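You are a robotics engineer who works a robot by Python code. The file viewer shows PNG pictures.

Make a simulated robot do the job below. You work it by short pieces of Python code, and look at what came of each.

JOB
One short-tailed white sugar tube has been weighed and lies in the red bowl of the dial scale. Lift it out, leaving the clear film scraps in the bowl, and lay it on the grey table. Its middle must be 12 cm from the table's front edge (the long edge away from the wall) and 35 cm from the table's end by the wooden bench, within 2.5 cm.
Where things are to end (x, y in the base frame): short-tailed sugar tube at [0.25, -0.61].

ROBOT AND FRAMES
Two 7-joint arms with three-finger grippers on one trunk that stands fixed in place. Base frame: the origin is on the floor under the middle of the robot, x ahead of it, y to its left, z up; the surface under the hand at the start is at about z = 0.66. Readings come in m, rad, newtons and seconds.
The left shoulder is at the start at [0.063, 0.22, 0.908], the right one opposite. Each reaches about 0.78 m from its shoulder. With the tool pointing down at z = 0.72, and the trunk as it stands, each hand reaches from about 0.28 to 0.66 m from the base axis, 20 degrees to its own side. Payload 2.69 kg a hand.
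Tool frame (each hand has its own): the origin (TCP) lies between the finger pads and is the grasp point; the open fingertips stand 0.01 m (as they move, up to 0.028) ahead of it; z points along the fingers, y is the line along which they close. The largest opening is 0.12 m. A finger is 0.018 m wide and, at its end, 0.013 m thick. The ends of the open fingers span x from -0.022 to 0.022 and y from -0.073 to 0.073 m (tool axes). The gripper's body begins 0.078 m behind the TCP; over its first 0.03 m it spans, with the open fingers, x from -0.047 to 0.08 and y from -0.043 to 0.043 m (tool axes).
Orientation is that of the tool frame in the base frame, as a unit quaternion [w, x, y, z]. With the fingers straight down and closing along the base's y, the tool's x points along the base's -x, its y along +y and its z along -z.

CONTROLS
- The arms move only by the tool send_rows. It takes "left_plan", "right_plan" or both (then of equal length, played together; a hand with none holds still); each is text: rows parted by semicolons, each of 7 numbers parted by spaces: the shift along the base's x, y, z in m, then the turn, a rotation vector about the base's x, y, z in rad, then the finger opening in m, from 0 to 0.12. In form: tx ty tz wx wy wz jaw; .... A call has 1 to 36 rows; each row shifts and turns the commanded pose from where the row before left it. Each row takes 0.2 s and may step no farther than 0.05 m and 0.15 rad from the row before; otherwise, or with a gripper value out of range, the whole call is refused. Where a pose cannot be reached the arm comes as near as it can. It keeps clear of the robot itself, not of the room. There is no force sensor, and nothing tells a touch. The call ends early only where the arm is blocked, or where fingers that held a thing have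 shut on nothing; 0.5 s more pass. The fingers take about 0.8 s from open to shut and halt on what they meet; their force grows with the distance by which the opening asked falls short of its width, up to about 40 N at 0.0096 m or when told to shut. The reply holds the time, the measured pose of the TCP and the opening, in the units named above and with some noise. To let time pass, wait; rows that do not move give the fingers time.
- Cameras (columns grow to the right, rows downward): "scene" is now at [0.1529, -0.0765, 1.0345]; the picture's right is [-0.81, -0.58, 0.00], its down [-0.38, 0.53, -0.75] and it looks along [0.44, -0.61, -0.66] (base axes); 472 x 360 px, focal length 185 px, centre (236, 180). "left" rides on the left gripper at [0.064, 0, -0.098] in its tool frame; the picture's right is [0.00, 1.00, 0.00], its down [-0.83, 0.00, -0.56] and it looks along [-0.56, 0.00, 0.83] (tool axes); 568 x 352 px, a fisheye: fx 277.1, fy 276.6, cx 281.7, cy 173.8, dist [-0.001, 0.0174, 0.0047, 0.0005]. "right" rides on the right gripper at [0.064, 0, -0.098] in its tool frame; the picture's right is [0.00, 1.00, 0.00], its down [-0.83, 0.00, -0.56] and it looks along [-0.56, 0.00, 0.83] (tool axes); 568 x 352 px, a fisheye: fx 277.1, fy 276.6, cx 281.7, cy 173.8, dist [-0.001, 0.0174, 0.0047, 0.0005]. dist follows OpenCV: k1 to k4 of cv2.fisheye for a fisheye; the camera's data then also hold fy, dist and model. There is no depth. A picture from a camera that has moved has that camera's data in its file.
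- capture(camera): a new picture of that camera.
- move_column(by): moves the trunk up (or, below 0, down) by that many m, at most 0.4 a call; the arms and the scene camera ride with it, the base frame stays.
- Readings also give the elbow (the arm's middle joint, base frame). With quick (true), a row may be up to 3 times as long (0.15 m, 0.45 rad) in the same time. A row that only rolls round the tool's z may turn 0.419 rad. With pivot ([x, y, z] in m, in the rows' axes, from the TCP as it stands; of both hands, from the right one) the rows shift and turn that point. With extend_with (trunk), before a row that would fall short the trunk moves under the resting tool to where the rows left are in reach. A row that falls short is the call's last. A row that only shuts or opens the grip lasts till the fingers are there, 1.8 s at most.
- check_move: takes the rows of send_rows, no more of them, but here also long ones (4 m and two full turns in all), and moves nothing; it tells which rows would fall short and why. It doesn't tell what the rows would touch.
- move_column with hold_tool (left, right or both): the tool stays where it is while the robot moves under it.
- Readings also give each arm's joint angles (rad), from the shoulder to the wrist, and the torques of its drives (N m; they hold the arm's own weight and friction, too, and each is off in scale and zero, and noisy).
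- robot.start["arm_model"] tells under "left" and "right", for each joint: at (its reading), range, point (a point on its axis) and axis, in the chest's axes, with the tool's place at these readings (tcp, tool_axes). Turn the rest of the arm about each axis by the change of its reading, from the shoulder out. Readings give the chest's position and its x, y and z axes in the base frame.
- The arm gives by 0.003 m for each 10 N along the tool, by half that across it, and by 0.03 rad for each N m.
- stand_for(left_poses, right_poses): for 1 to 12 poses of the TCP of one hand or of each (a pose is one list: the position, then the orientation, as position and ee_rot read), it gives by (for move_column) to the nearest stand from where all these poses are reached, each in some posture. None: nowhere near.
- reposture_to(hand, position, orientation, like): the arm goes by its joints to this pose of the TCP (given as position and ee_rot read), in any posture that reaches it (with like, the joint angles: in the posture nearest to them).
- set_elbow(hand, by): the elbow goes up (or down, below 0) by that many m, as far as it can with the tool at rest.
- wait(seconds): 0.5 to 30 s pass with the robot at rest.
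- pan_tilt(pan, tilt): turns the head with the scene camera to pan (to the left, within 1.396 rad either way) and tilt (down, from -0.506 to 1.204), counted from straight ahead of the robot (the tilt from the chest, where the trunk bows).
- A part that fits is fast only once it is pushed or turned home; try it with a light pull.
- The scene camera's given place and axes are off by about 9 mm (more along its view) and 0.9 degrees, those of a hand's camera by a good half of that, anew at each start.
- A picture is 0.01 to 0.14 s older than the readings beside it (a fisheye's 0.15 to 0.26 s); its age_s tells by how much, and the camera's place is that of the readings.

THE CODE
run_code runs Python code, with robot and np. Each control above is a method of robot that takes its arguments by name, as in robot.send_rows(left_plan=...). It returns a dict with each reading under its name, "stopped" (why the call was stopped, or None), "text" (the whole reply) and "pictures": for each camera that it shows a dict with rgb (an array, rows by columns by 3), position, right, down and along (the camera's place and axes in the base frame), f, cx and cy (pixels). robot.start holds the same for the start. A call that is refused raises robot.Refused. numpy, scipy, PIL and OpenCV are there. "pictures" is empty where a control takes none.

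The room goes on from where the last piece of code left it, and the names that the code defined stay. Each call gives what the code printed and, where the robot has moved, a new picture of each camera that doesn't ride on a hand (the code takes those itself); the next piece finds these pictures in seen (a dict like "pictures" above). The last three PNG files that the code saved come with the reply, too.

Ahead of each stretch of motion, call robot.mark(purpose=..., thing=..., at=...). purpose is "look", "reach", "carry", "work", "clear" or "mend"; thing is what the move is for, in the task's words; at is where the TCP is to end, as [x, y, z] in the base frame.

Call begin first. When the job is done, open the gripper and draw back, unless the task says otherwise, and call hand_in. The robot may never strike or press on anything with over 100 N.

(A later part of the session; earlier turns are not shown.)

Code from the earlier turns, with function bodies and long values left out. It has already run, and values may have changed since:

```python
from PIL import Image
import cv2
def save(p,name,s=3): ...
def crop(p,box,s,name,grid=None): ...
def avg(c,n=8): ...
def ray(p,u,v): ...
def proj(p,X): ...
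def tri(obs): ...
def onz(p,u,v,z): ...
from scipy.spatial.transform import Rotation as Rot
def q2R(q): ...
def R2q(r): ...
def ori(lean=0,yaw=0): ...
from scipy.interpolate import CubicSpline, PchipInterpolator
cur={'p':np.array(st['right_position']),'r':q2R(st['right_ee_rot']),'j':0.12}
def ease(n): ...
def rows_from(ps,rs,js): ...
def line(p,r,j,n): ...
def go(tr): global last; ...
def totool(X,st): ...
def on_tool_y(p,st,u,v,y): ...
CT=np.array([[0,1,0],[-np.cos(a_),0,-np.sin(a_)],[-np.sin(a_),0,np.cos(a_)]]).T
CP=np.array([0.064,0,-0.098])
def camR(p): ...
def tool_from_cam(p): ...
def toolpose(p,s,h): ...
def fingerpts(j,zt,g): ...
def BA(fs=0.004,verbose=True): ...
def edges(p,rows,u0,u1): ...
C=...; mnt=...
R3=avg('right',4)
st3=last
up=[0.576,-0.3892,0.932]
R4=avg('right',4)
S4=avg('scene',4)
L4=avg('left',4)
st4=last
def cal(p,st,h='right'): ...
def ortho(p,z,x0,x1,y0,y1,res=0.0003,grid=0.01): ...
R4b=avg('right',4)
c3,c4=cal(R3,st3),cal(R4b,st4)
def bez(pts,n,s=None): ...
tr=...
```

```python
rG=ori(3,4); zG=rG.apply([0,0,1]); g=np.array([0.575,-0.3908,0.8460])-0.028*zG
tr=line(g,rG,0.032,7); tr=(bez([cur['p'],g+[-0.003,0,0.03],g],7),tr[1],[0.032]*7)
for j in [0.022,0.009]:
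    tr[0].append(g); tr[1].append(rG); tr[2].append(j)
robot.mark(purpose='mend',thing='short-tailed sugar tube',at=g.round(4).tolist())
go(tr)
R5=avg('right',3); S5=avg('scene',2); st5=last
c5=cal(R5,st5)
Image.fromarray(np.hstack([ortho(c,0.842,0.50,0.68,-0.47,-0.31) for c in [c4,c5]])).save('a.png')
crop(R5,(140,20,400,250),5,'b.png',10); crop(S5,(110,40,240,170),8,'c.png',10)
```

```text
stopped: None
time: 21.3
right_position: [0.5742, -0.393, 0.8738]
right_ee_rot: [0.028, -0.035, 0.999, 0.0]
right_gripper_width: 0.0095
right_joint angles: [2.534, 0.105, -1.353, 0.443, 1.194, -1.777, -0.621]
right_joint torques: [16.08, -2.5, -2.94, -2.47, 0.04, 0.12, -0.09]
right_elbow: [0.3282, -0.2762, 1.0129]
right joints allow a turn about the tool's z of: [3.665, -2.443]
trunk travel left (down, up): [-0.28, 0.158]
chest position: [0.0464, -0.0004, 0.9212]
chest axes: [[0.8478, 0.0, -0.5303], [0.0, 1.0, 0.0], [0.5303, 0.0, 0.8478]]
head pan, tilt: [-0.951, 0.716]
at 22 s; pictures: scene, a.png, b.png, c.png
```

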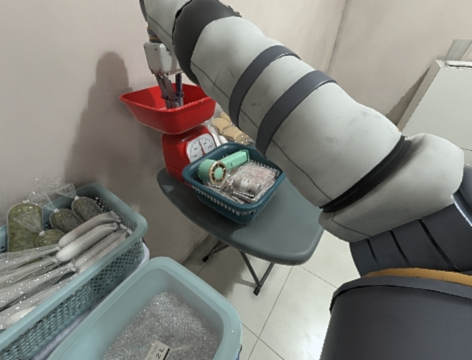

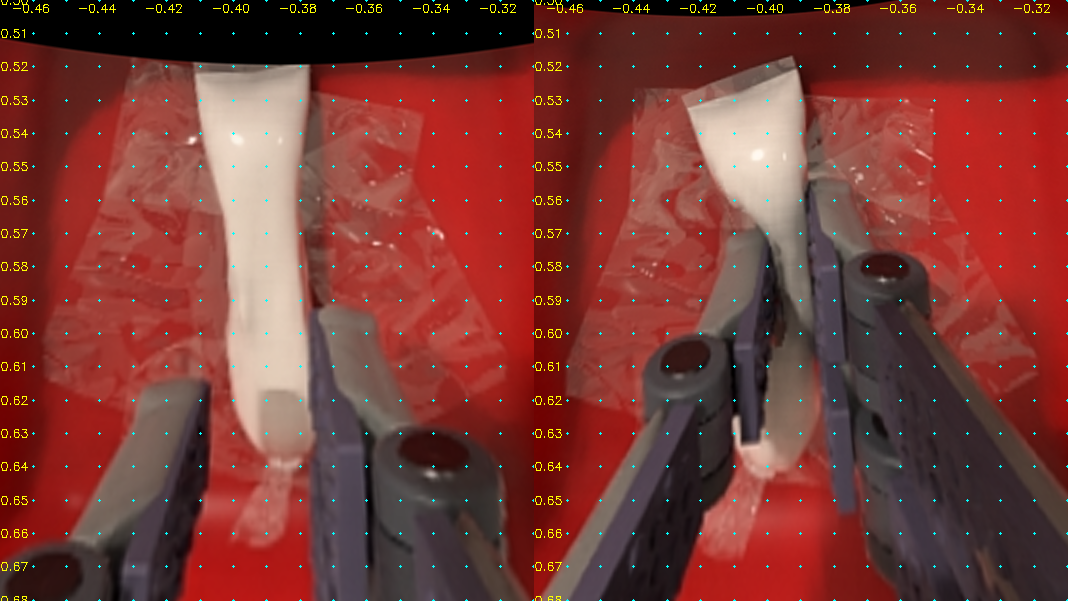

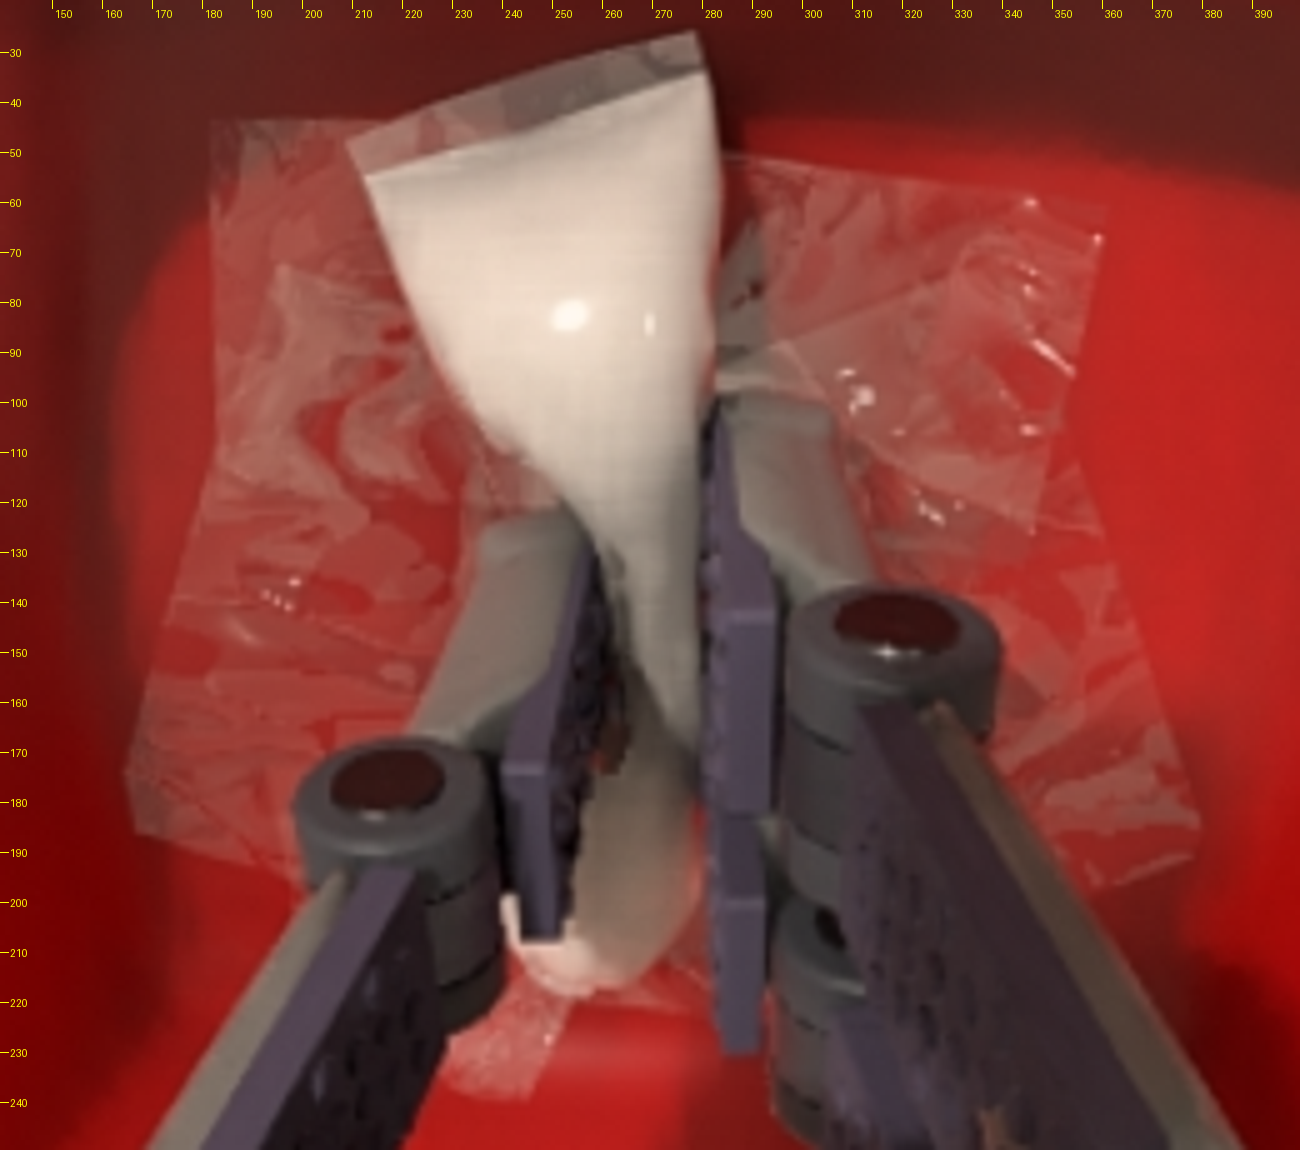

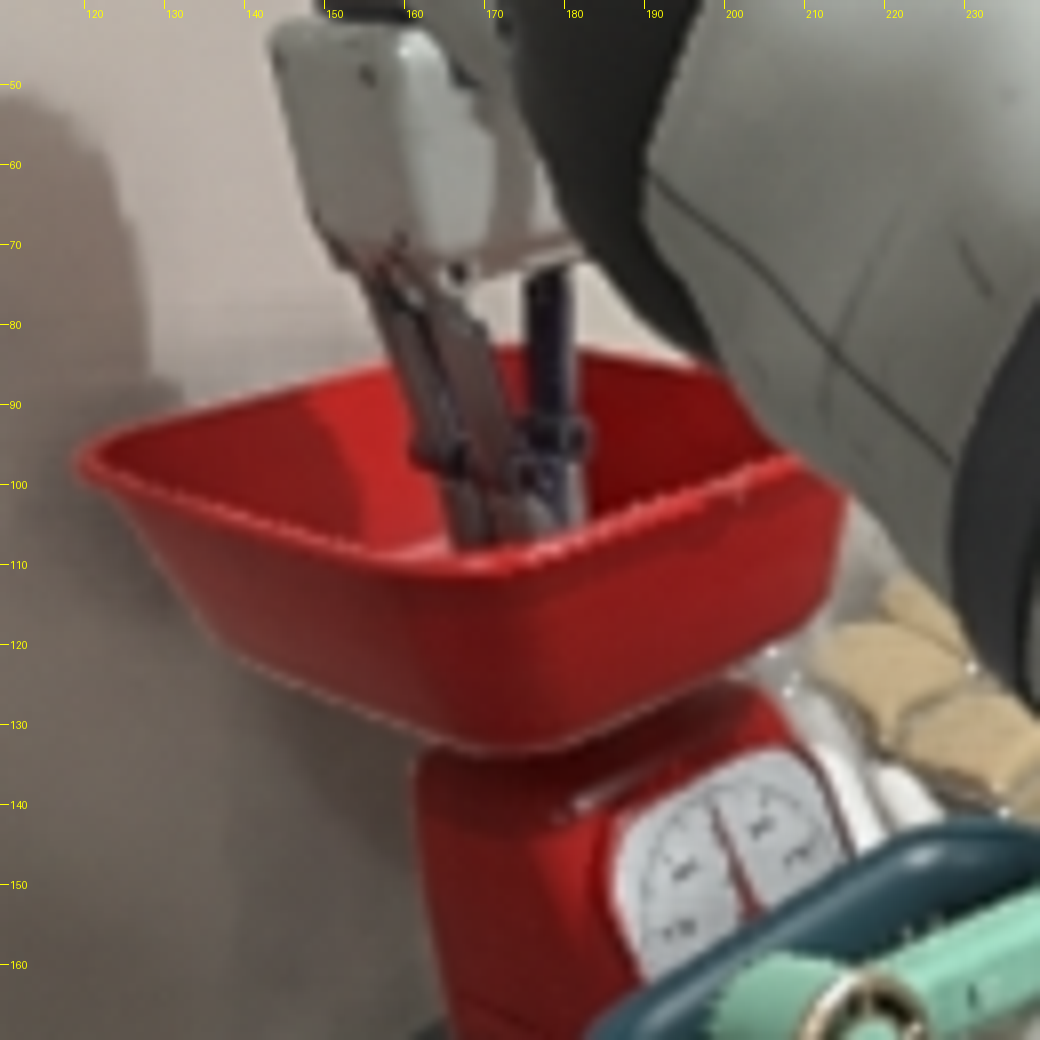

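```python
up=[0.570,-0.391,0.918]
tr=line(up,ori(7,4),0.009,5)
print(robot.check_move(right_plan=rows_from(*tr))['text'])
robot.mark(purpose='carry',thing='short-tailed sugar tube',at=up)
go(tr)
R6=avg('right',3); S6=avg('scene',4); L6=avg('left',2); st6=last
c6=cal(R6,st6)
Image.fromarray(np.hstack([ortho(c,0.842,0.50,0.68,-0.47,-0.31) for c in [c5,c6]])).save('a.png')
crop(R6,(140,0,400,250),5,'b.png',10); crop(S6,(110,40,240,170),8,'c.png',10)
```

```text
every row is in reach
stopped: None
time: 25.9
right_position: [0.5705, -0.3916, 0.9175]
right_ee_rot: [0.059, -0.036, 0.998, 0.0]
right_gripper_width: 0.0095
right_joint angles: [2.62, 0.115, -1.344, 0.424, 1.178, -1.801, -0.613]
right_joint torques: [15.71, -2.15, -2.81, -2.95, 0.07, 0.19, -0.06]
right_elbow: [0.3175, -0.2801, 1.0387]
right joints allow a turn about the tool's z of: [3.665, -2.443]
trunk travel left (down, up): [-0.28, 0.158]
chest position: [0.0464, -0.0003, 0.9212]
chest axes: [[0.8478, -0.0001, -0.5303], [0.0, 1.0, -0.0001], [0.5303, 0.0001, 0.8478]]
head pan, tilt: [-0.951, 0.716]
at 26 s; pictures: scene, a.png, b.png, c.png
```

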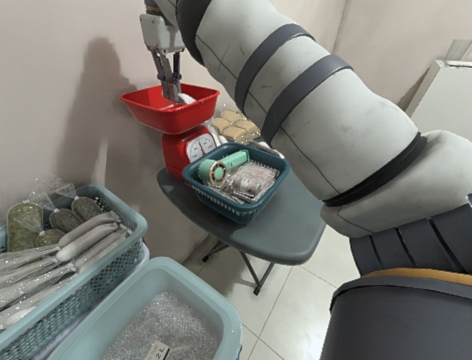

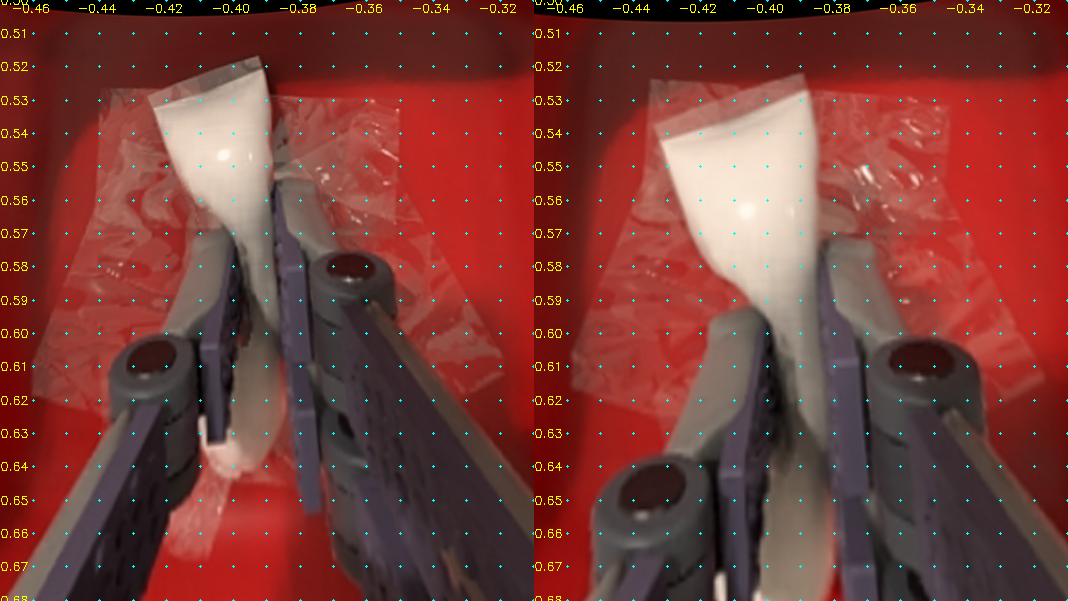

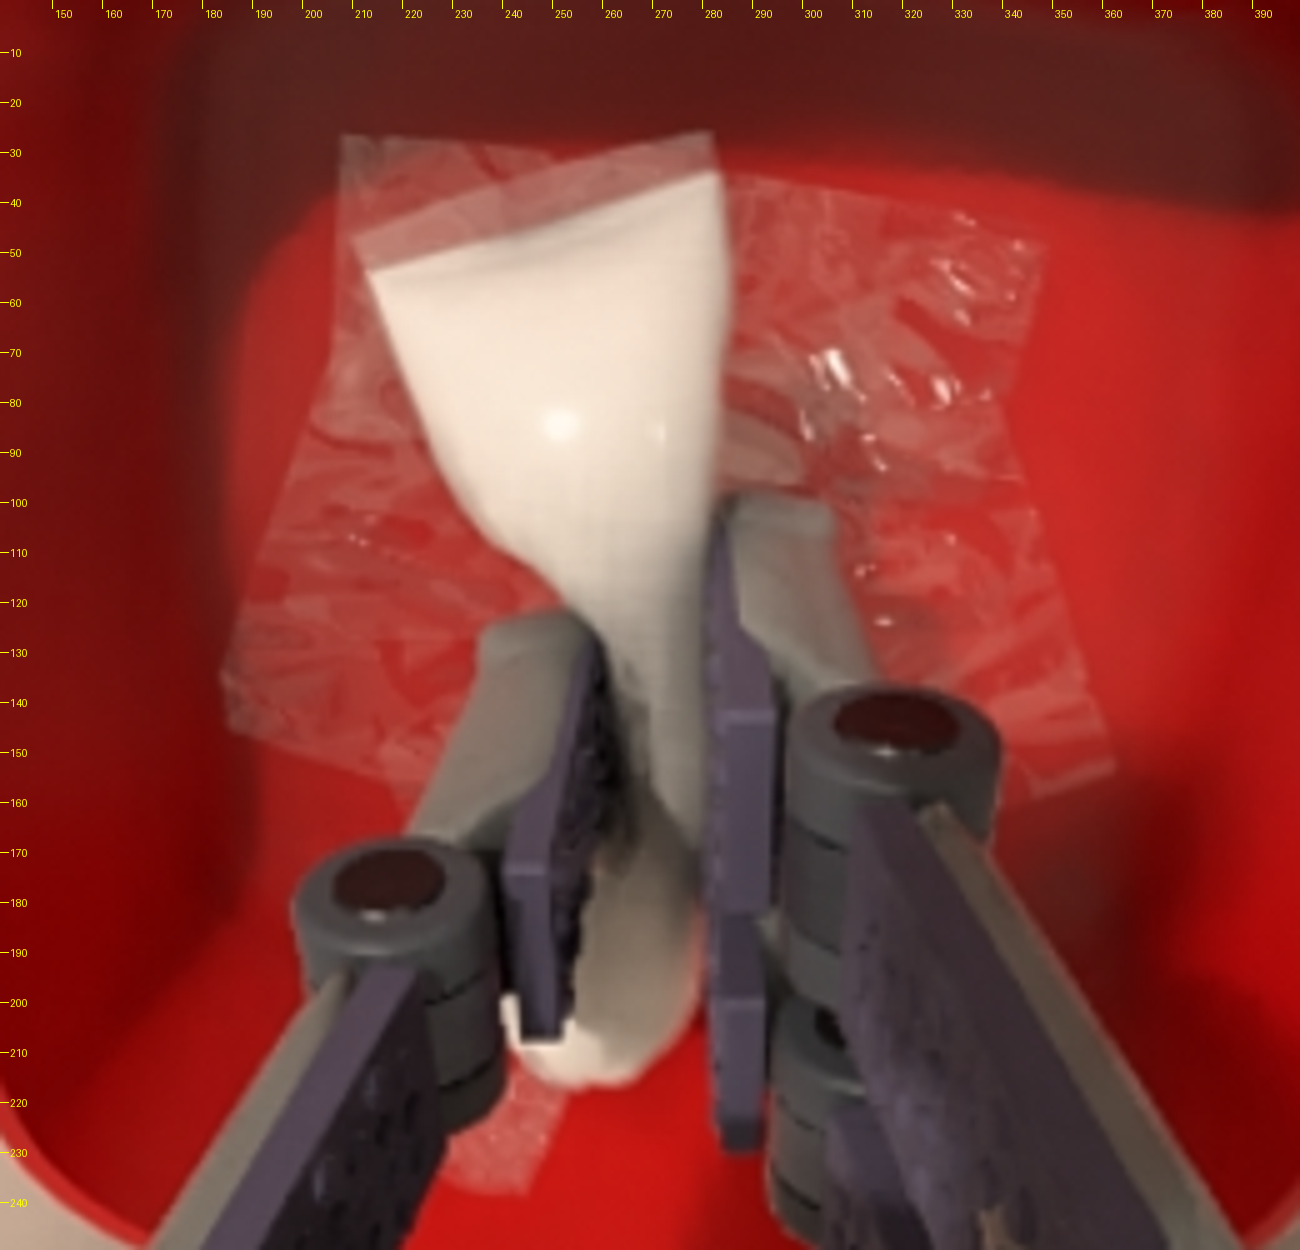

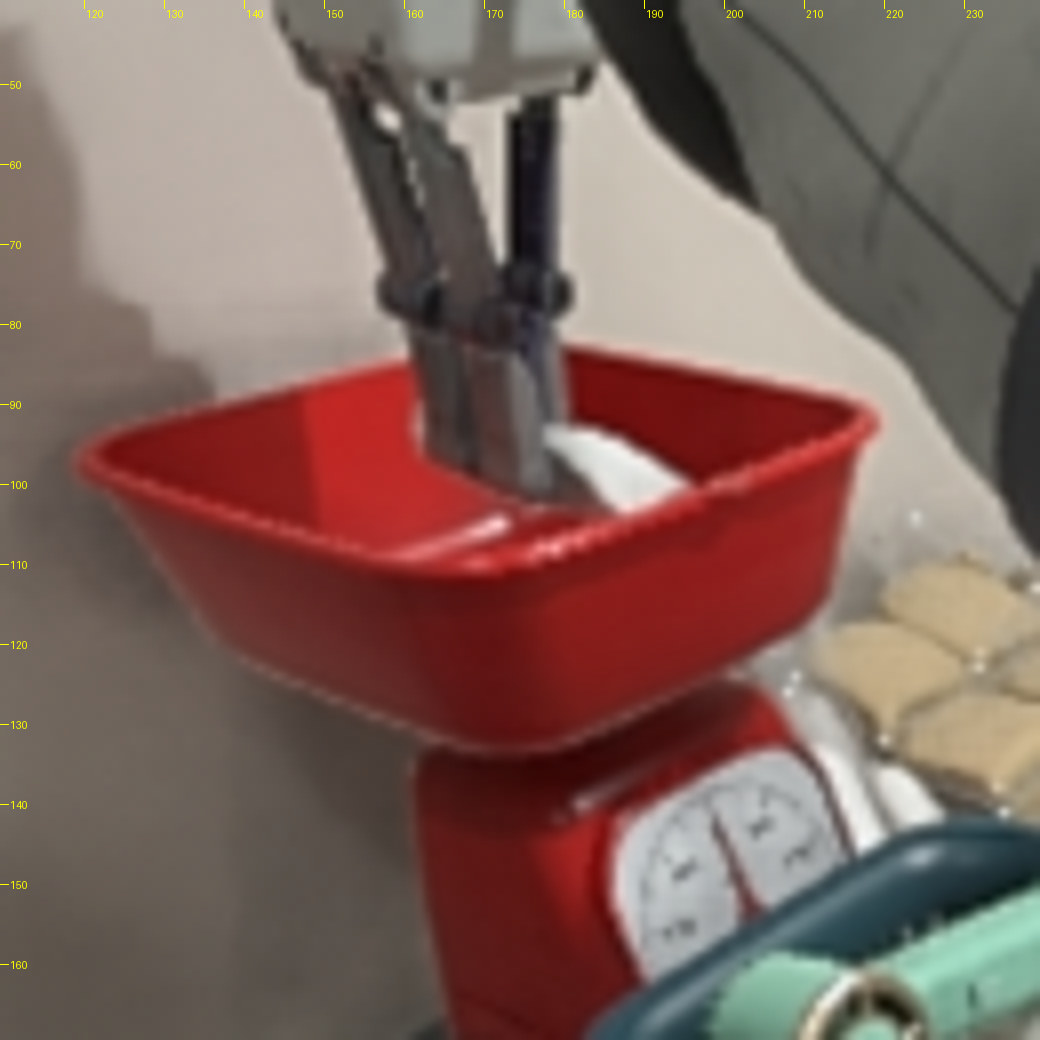

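```python
R7=avg('right',3); L7=avg('left',3)
crop(R7,(140,0,400,250),5,'b.png',10); crop(L7,(0,170,130,300),8,'a.png',10)
def carry_plan(end,yaw,n=24):
    p0=cur['p']; end=np.array(end)
    W=np.array([p0,[0.556,-0.397,0.962],[0.505,-0.432,0.985],[0.43,-0.492,0.978],[0.345,-0.552,0.93],[0.277,-0.594,0.84],end+[0.002,0.001,0.05],end])
    d=np.r_[0,np.cumsum(np.linalg.norm(np.diff(W,axis=0),axis=1))]; d/=d[-1]
    cs=CubicSpline(d,W,bc_type='natural'); s=ease(n)
    ln=PchipInterpolator(d,[7,12,12,9,6,4,3,3]); yw=PchipInterpolator(d,[4,2,-7,-22,-40,yaw+5,yaw,yaw])
    return [cs(a) for a in s],[ori(float(ln(a)),float(yw(a))) for a in s],[cur['j']]*n
tr=carry_plan([0.251,-0.609,0.697],-60)
print(np.round(tr[0],3)); print(robot.check_move(right_plan=rows_from(*tr))['text'])
```

```text
[[ 0.569 -0.391  0.925]
 [ 0.567 -0.392  0.935]
 [ 0.563 -0.393  0.948]
 [ 0.556 -0.397  0.962]
 [ 0.543 -0.405  0.974]
 [ 0.523 -0.419  0.982]
 [ 0.499 -0.437  0.986]
 [ 0.474 -0.456  0.986]
 [ 0.448 -0.477  0.983]
 [ 0.421 -0.499  0.975]
 [ 0.393 -0.519  0.963]
 [ 0.365 -0.539  0.945]
 [ 0.338 -0.556  0.924]
 [ 0.314 -0.571  0.899]
 [ 0.294 -0.584  0.872]
 [ 0.278 -0.593  0.843]
 [ 0.267 -0.6    0.815]
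 [ 0.26  -0.604  0.788]
 [ 0.255 -0.607  0.764]
 [ 0.253 -0.608  0.744]
 [ 0.252 -0.609  0.727]
 [ 0.251 -0.609  0.713]
 [ 0.251 -0.609  0.704]
 [ 0.251 -0.609  0.697]]
every row is in reach
at 26 s; pictures: scene, b.png, a.png
```

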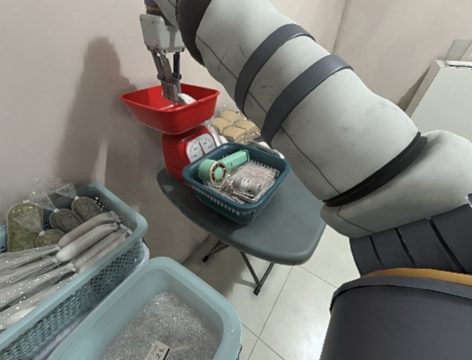

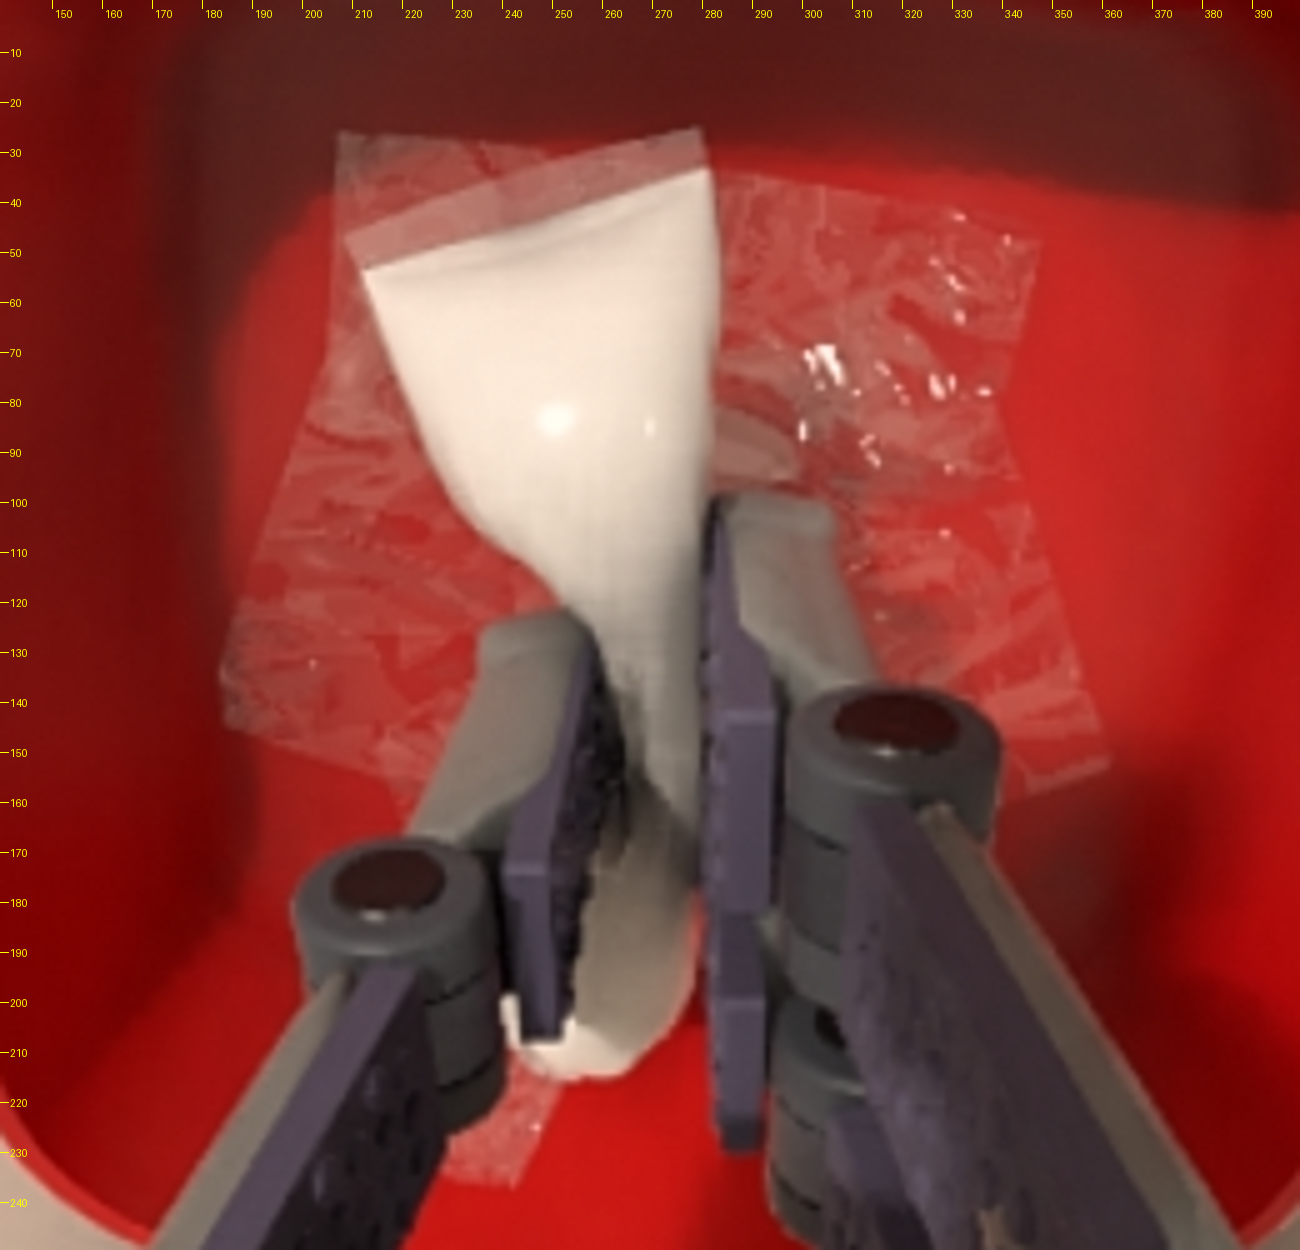

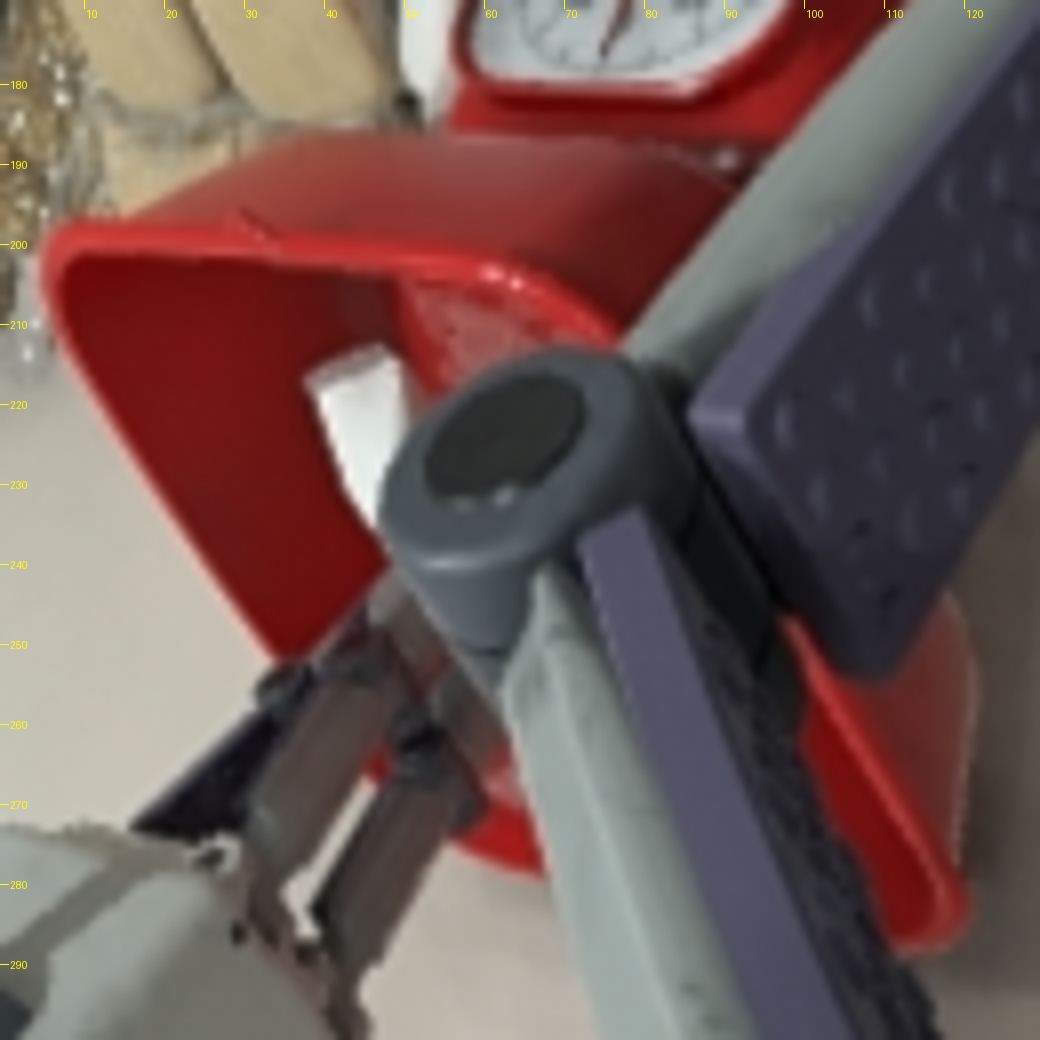

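```python
import time
def feat(p):
    g=p['rgb'][:,:,1].astype(float)
    col=g[200:225,260:266].mean(1); k=np.where(col<80)[0][0]; e1=200+k-(80-col[k])/(col[k-1]-col[k])
    col=g[30:60,248:252].mean(1); k=np.where(col>170)[0][0]; e2=30+k-(col[k]-170)/(col[k]-col[k-1])
    return round(e1,2),round(e2,2)
print(feat(R5),feat(R6),feat(R7))
for i in range(3):
    r=robot.capture(camera='right'); print(r.get('time'),feat(r['pictures']['right'])); time.sleep(0.6)
```

```text
(np.float64(217.55), np.float64(51.29)) (np.float64(216.69), np.float64(45.74)) (np.float64(214.88), np.float64(44.33))
None (np.float64(214.85), np.float64(44.57))
None (np.float64(214.86), np.float64(44.57))
None (np.float64(214.96), np.float64(43.81))
at 26 s; pictures: none, as the robot has not moved
```

```python
end=[0.252,-0.608,0.698]
tr=carry_plan(end,-60)
robot.mark(purpose='carry',thing='short-tailed sugar tube',at=end)
go(tr)
R8=avg('right',3); S8=avg('scene',3); L8=avg('left',3); st8=last
save(R8,'a.png',2); crop(L8,(0,0,180,160),6,'b.png',10); save(S8,'c.png',3)
```

```text
stopped: None
time: 31.6
right_position: [0.253, -0.609, 0.6966]
right_ee_rot: [0.023, 0.499, 0.866, -0.014]
right_gripper_width: 0.0095
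right_joint angles: [2.485, 0.358, -1.386, 1.653, 1.29, -1.211, -0.895]
right_joint torques: [9.69, -4.52, -6.88, -2.16, 0.07, 0.11, -0.11]
right_elbow: [0.3109, -0.3488, 0.9967]
right joints allow a turn about the tool's z of: [3.84, -2.443]
trunk travel left (down, up): [-0.28, 0.158]
chest position: [0.0466, -0.0005, 0.9203]
chest axes: [[0.8472, 0.0001, -0.5312], [0.0, 1.0, 0.0001], [0.5312, -0.0001, 0.8472]]
head pan, tilt: [-0.951, 0.716]
at 32 s; pictures: scene, a.png, b.png, c.png
```

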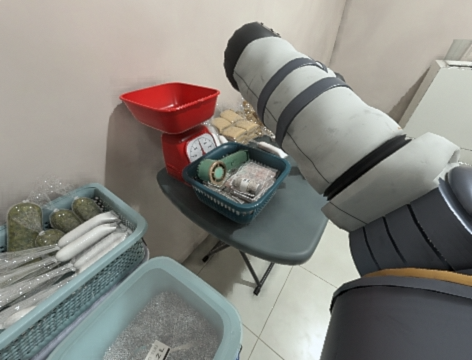

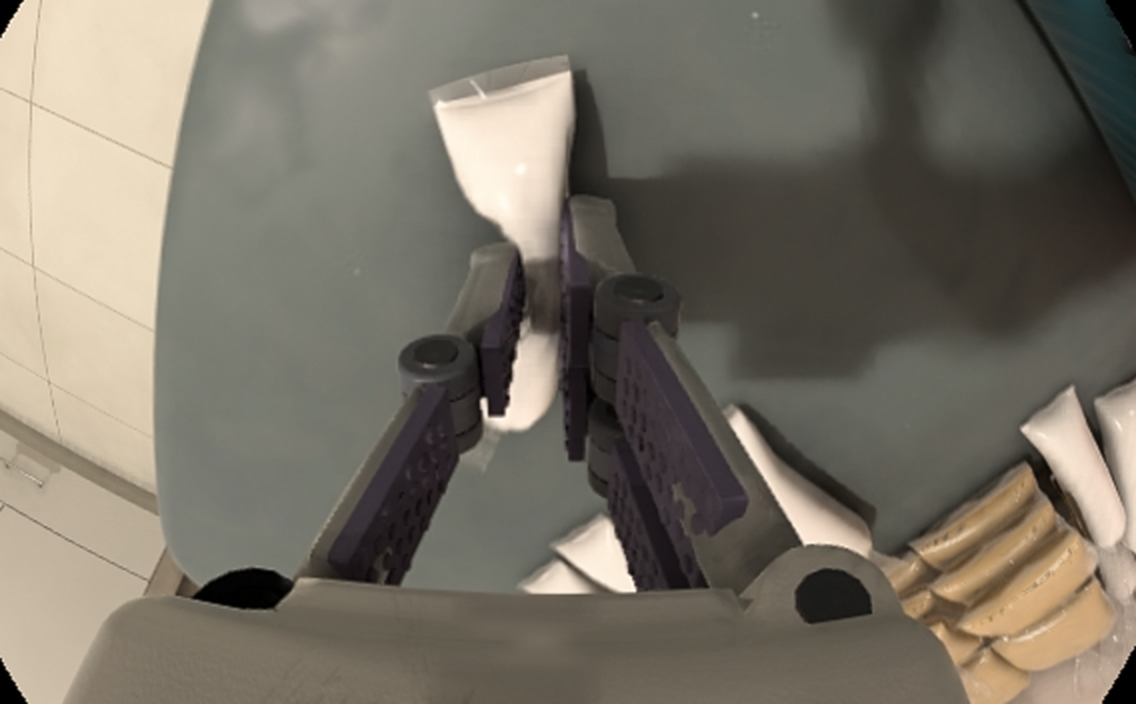

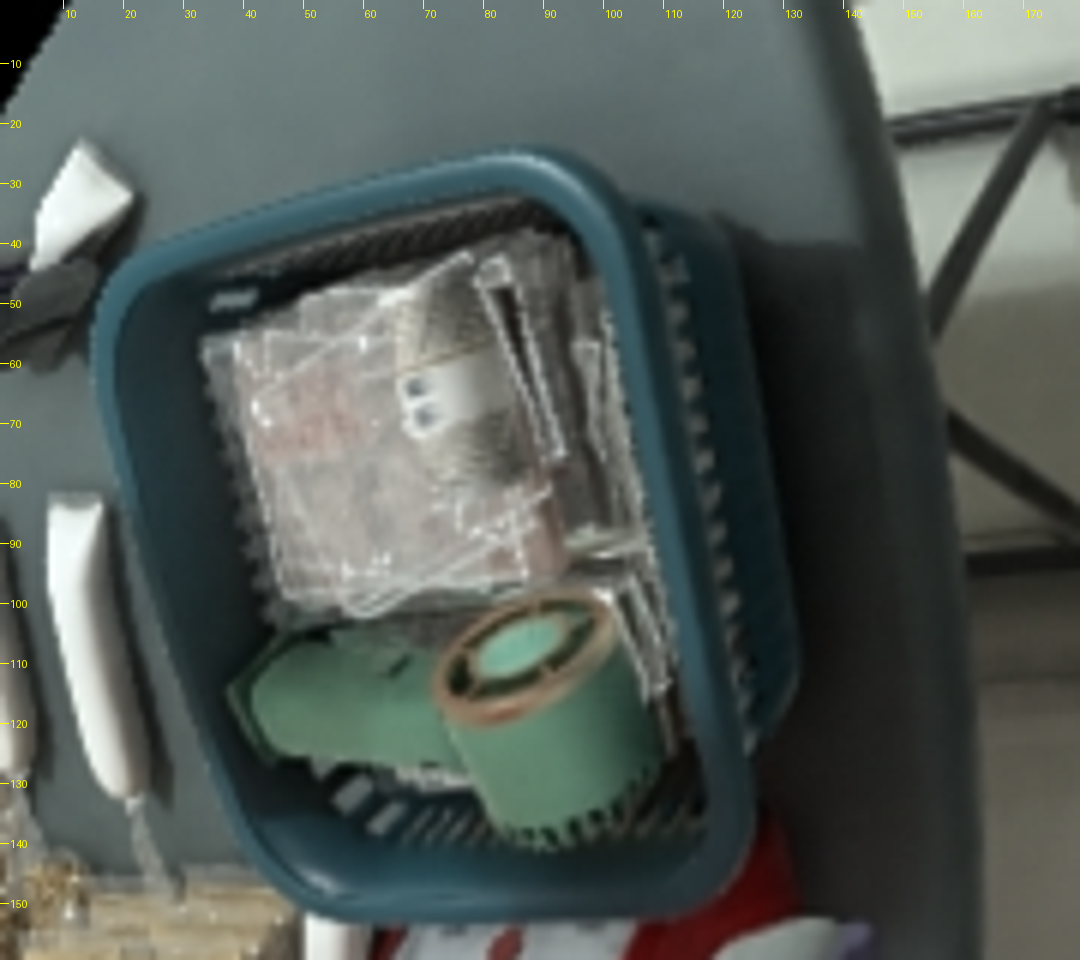

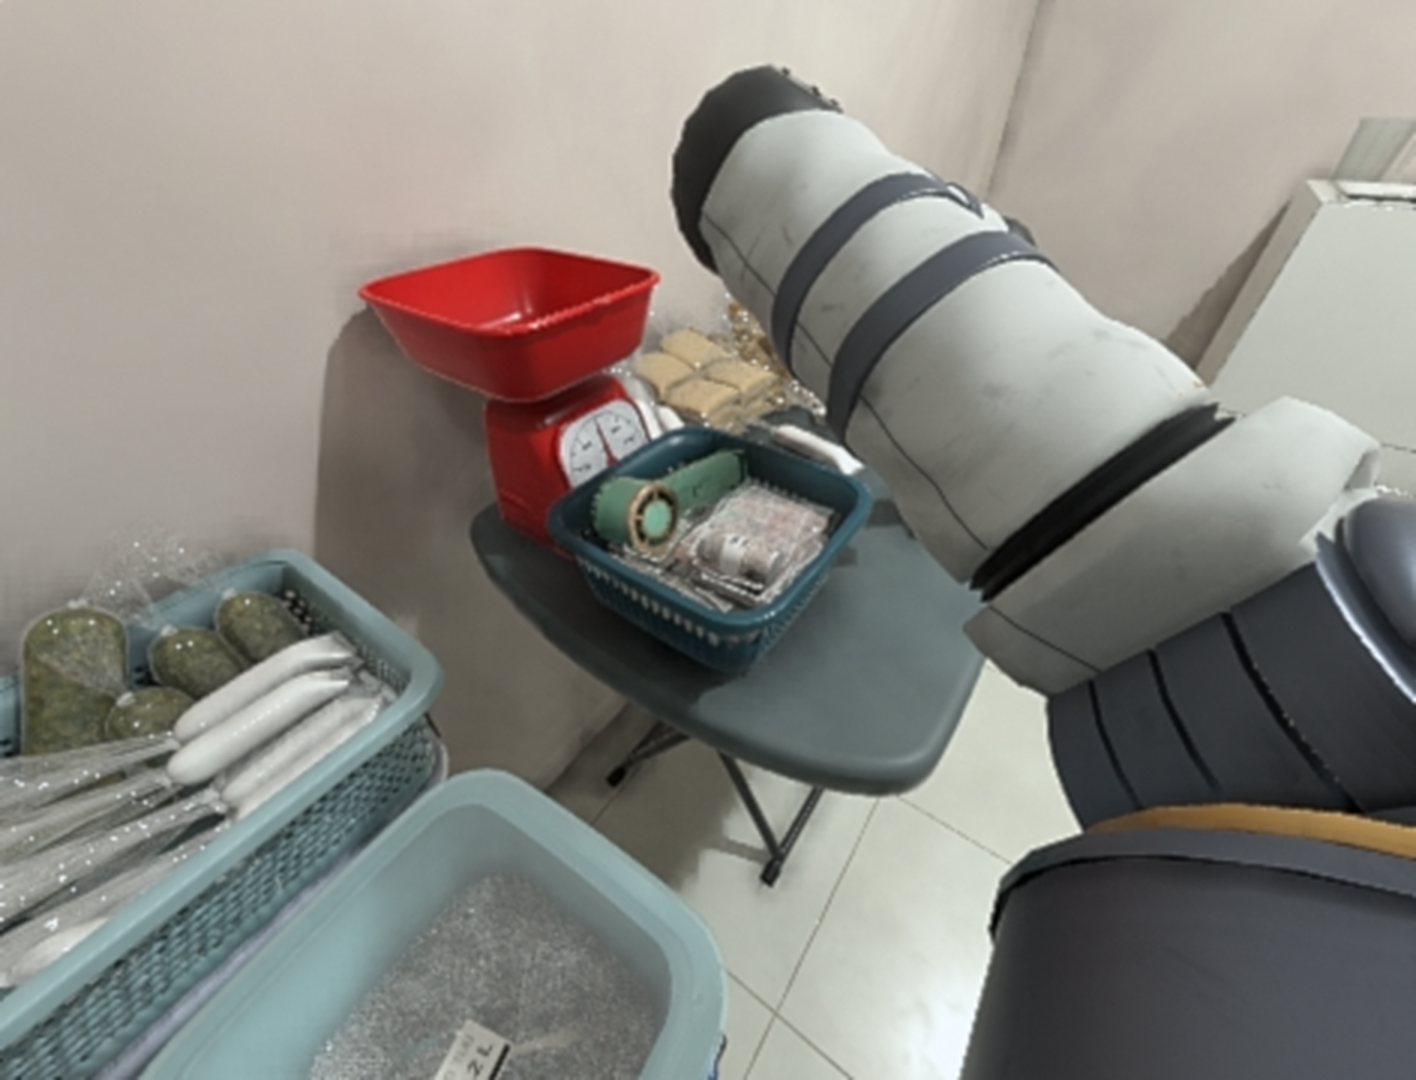

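```python
c8=cal(R8,st8)
print('t4b',tri([(C['R'],166.5,37),(C['L'],17,82),(C['S'],282.5,158.5),(c8,365.5,200.5)]))
print('t3 corners',tri([(C['R'],129.5,39.5),(c8,301,256)]),tri([(C['R'],114,39.5),(c8,274,272)]))
print('held seal',tri([(c8,214.5,46),(C['L'],13,22)]),tri([(c8,284.5,27.5),(C['L'],22.5,31.5)]))
print('front edge',[onz(c8,u,v,0.655) for u,v in [(105,3),(87,80),(78,160),(78,240)]])
print('ends',onz(c8,249,36,0.665),onz(c8,254,215,0.676))
crop(R8,(170,0,400,260),5,'a.png',10)
```

```text
t4b (array([ 0.3299, -0.6233,  0.6673]), [array([1.6, 0.4]), array([-0.4, -0.1]), array([-0.2, -0.2]), array([-3.5,  1. ])])
t3 corners (array([ 0.3251, -0.6976,  0.6683]), [array([2. , 0.8]), array([-4.2,  2.8])]) (array([ 0.3203, -0.7346,  0.6644]), [array([1.8, 1. ]), array([-4.2,  2.1])])
held seal (array([ 0.2021, -0.5802,  0.671 ]), [array([-6.4, -3.2]), array([0.4, 1.5])]) (array([ 0.2276, -0.5569,  0.6698]), [array([-3.6, -2.9]), array([0., 1.])])
front edge [array([ 0.1332, -0.5869,  0.655 ]), array([ 0.1337, -0.6371,  0.655 ]), array([ 0.1343, -0.7064,  0.655 ]), array([ 0.1339, -0.8234,  0.655 ])]
ends [ 0.2175 -0.5696  0.665 ] [ 0.2696 -0.6623  0.676 ]
at 32 s; pictures: a.png
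```

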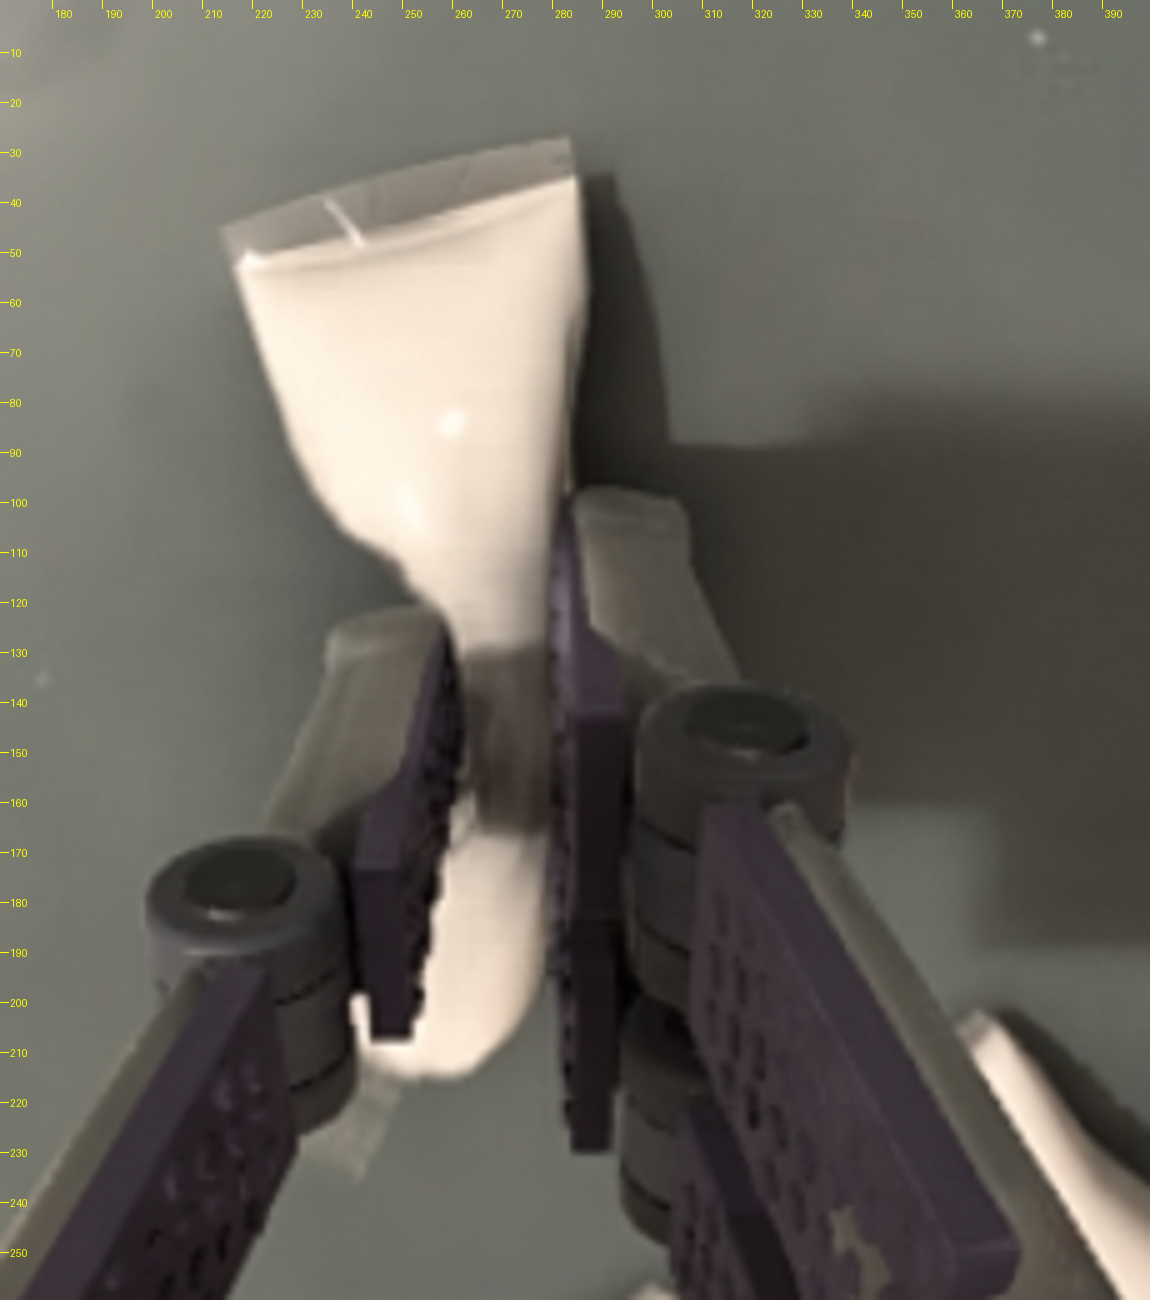

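```python
rP=cur['r']; dn=cur['p']+[0.001,0.001,-0.002]; top=dn+[-0.005,0.01,0.14]
robot.mark(purpose='clear',thing='short-tailed sugar tube',at=top.round(4).tolist())
ps=[dn,dn,dn]; js=[0.009,0.026,0.048]
for i,a in enumerate(ease(7)): ps.append(dn+(top-dn)*a); js.append(min(0.08,0.048+0.006*(i+1)))
tr=(ps,[rP]*len(ps),js)
print(robot.check_move(right_plan=rows_from(*tr))['text'])
go(tr)
R9=avg('right',3); S9=avg('scene',3); L9=avg('left',3); st9=last; c9=cal(R9,st9)
save(R9,'a.png',2); save(L9,'b.png',2)
Image.fromarray(ortho(c9,0.671,0.10,0.40,-0.76,-0.46,0.0004)).save('c.png')
```

```text
every row is in reach
stopped: None
time: 35.0
right_position: [0.249, -0.5962, 0.8357]
right_ee_rot: [0.021, 0.501, 0.865, -0.015]
right_gripper_width: 0.081
right_joint angles: [2.683, 0.257, -1.676, 1.583, 1.072, -1.482, -0.808]
right_joint torques: [8.76, -4.92, -6.11, -3.5, 0.09, 0.11, -0.08]
right_elbow: [0.2941, -0.3257, 1.0561]
right joints allow a turn about the tool's z of: [3.84, -2.269]
trunk travel left (down, up): [-0.28, 0.158]
chest position: [0.0462, -0.0001, 0.9192]
chest axes: [[0.8479, 0.0, -0.5301], [0.0, 1.0, 0.0], [0.5301, 0.0, 0.8479]]
head pan, tilt: [-0.951, 0.716]
at 35 s; pictures: scene, a.png, b.png, c.png
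```

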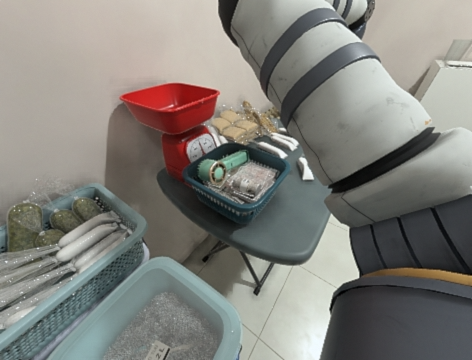

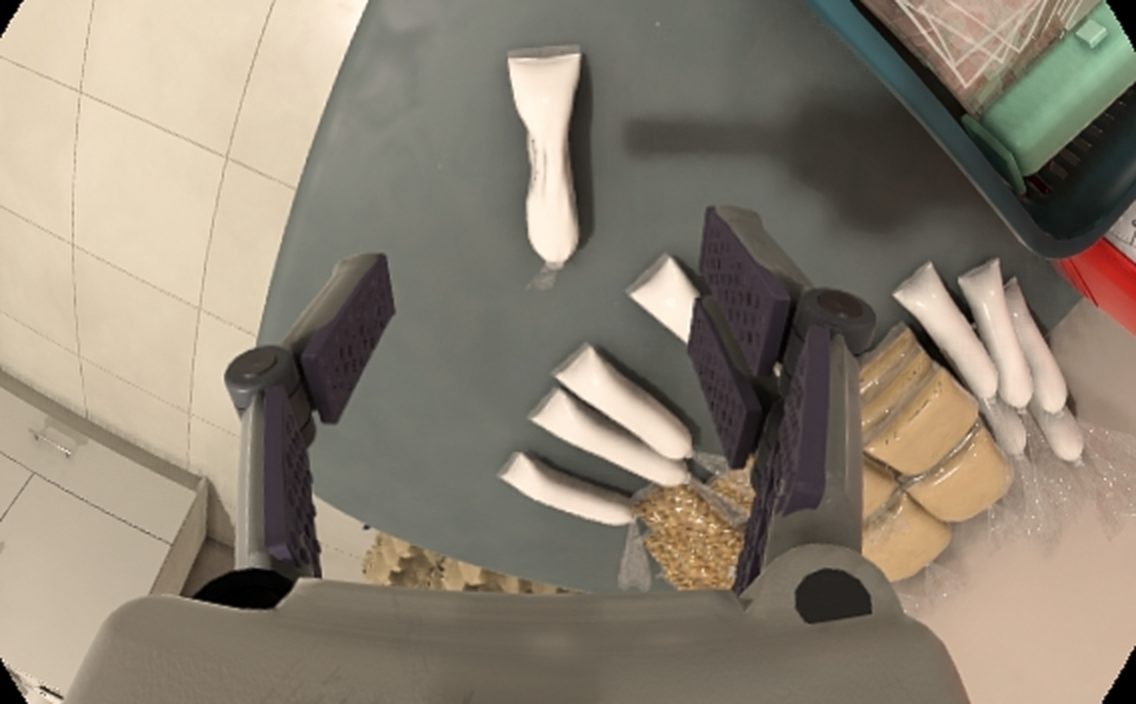

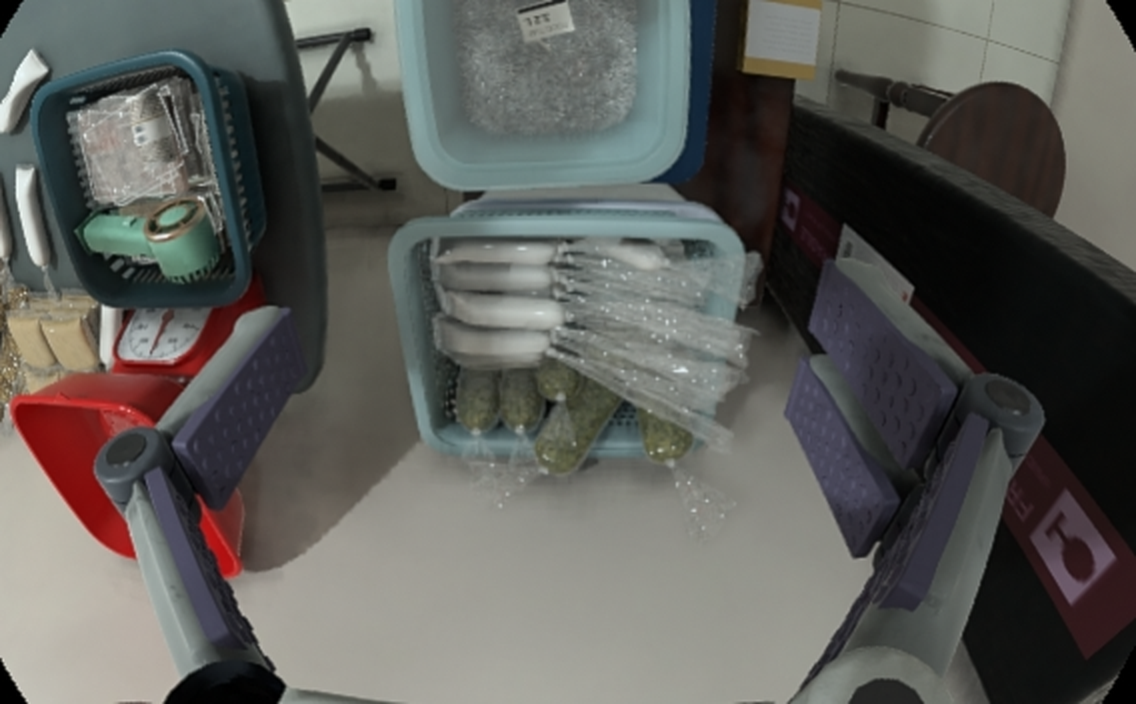

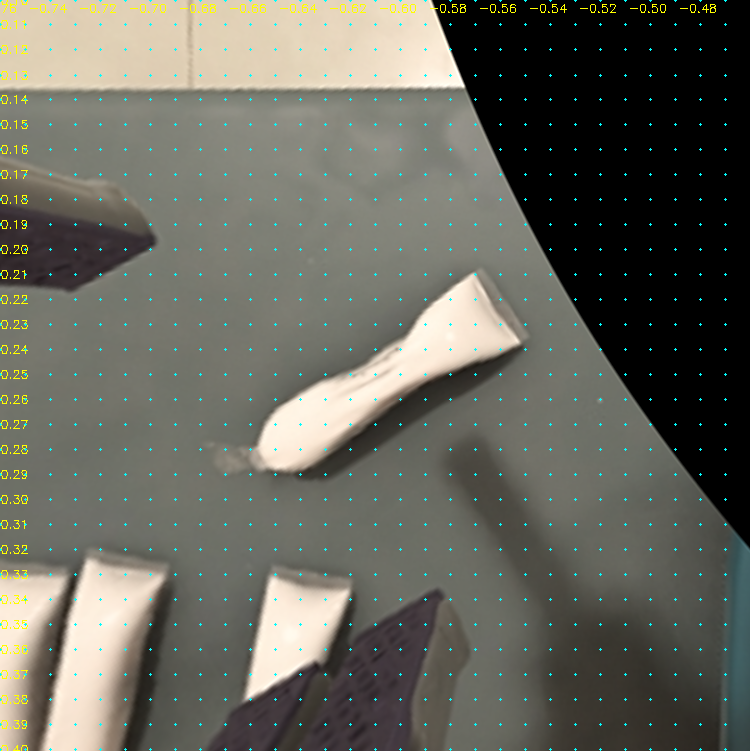

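Request:
hand_in()

```text
Handed in.
```

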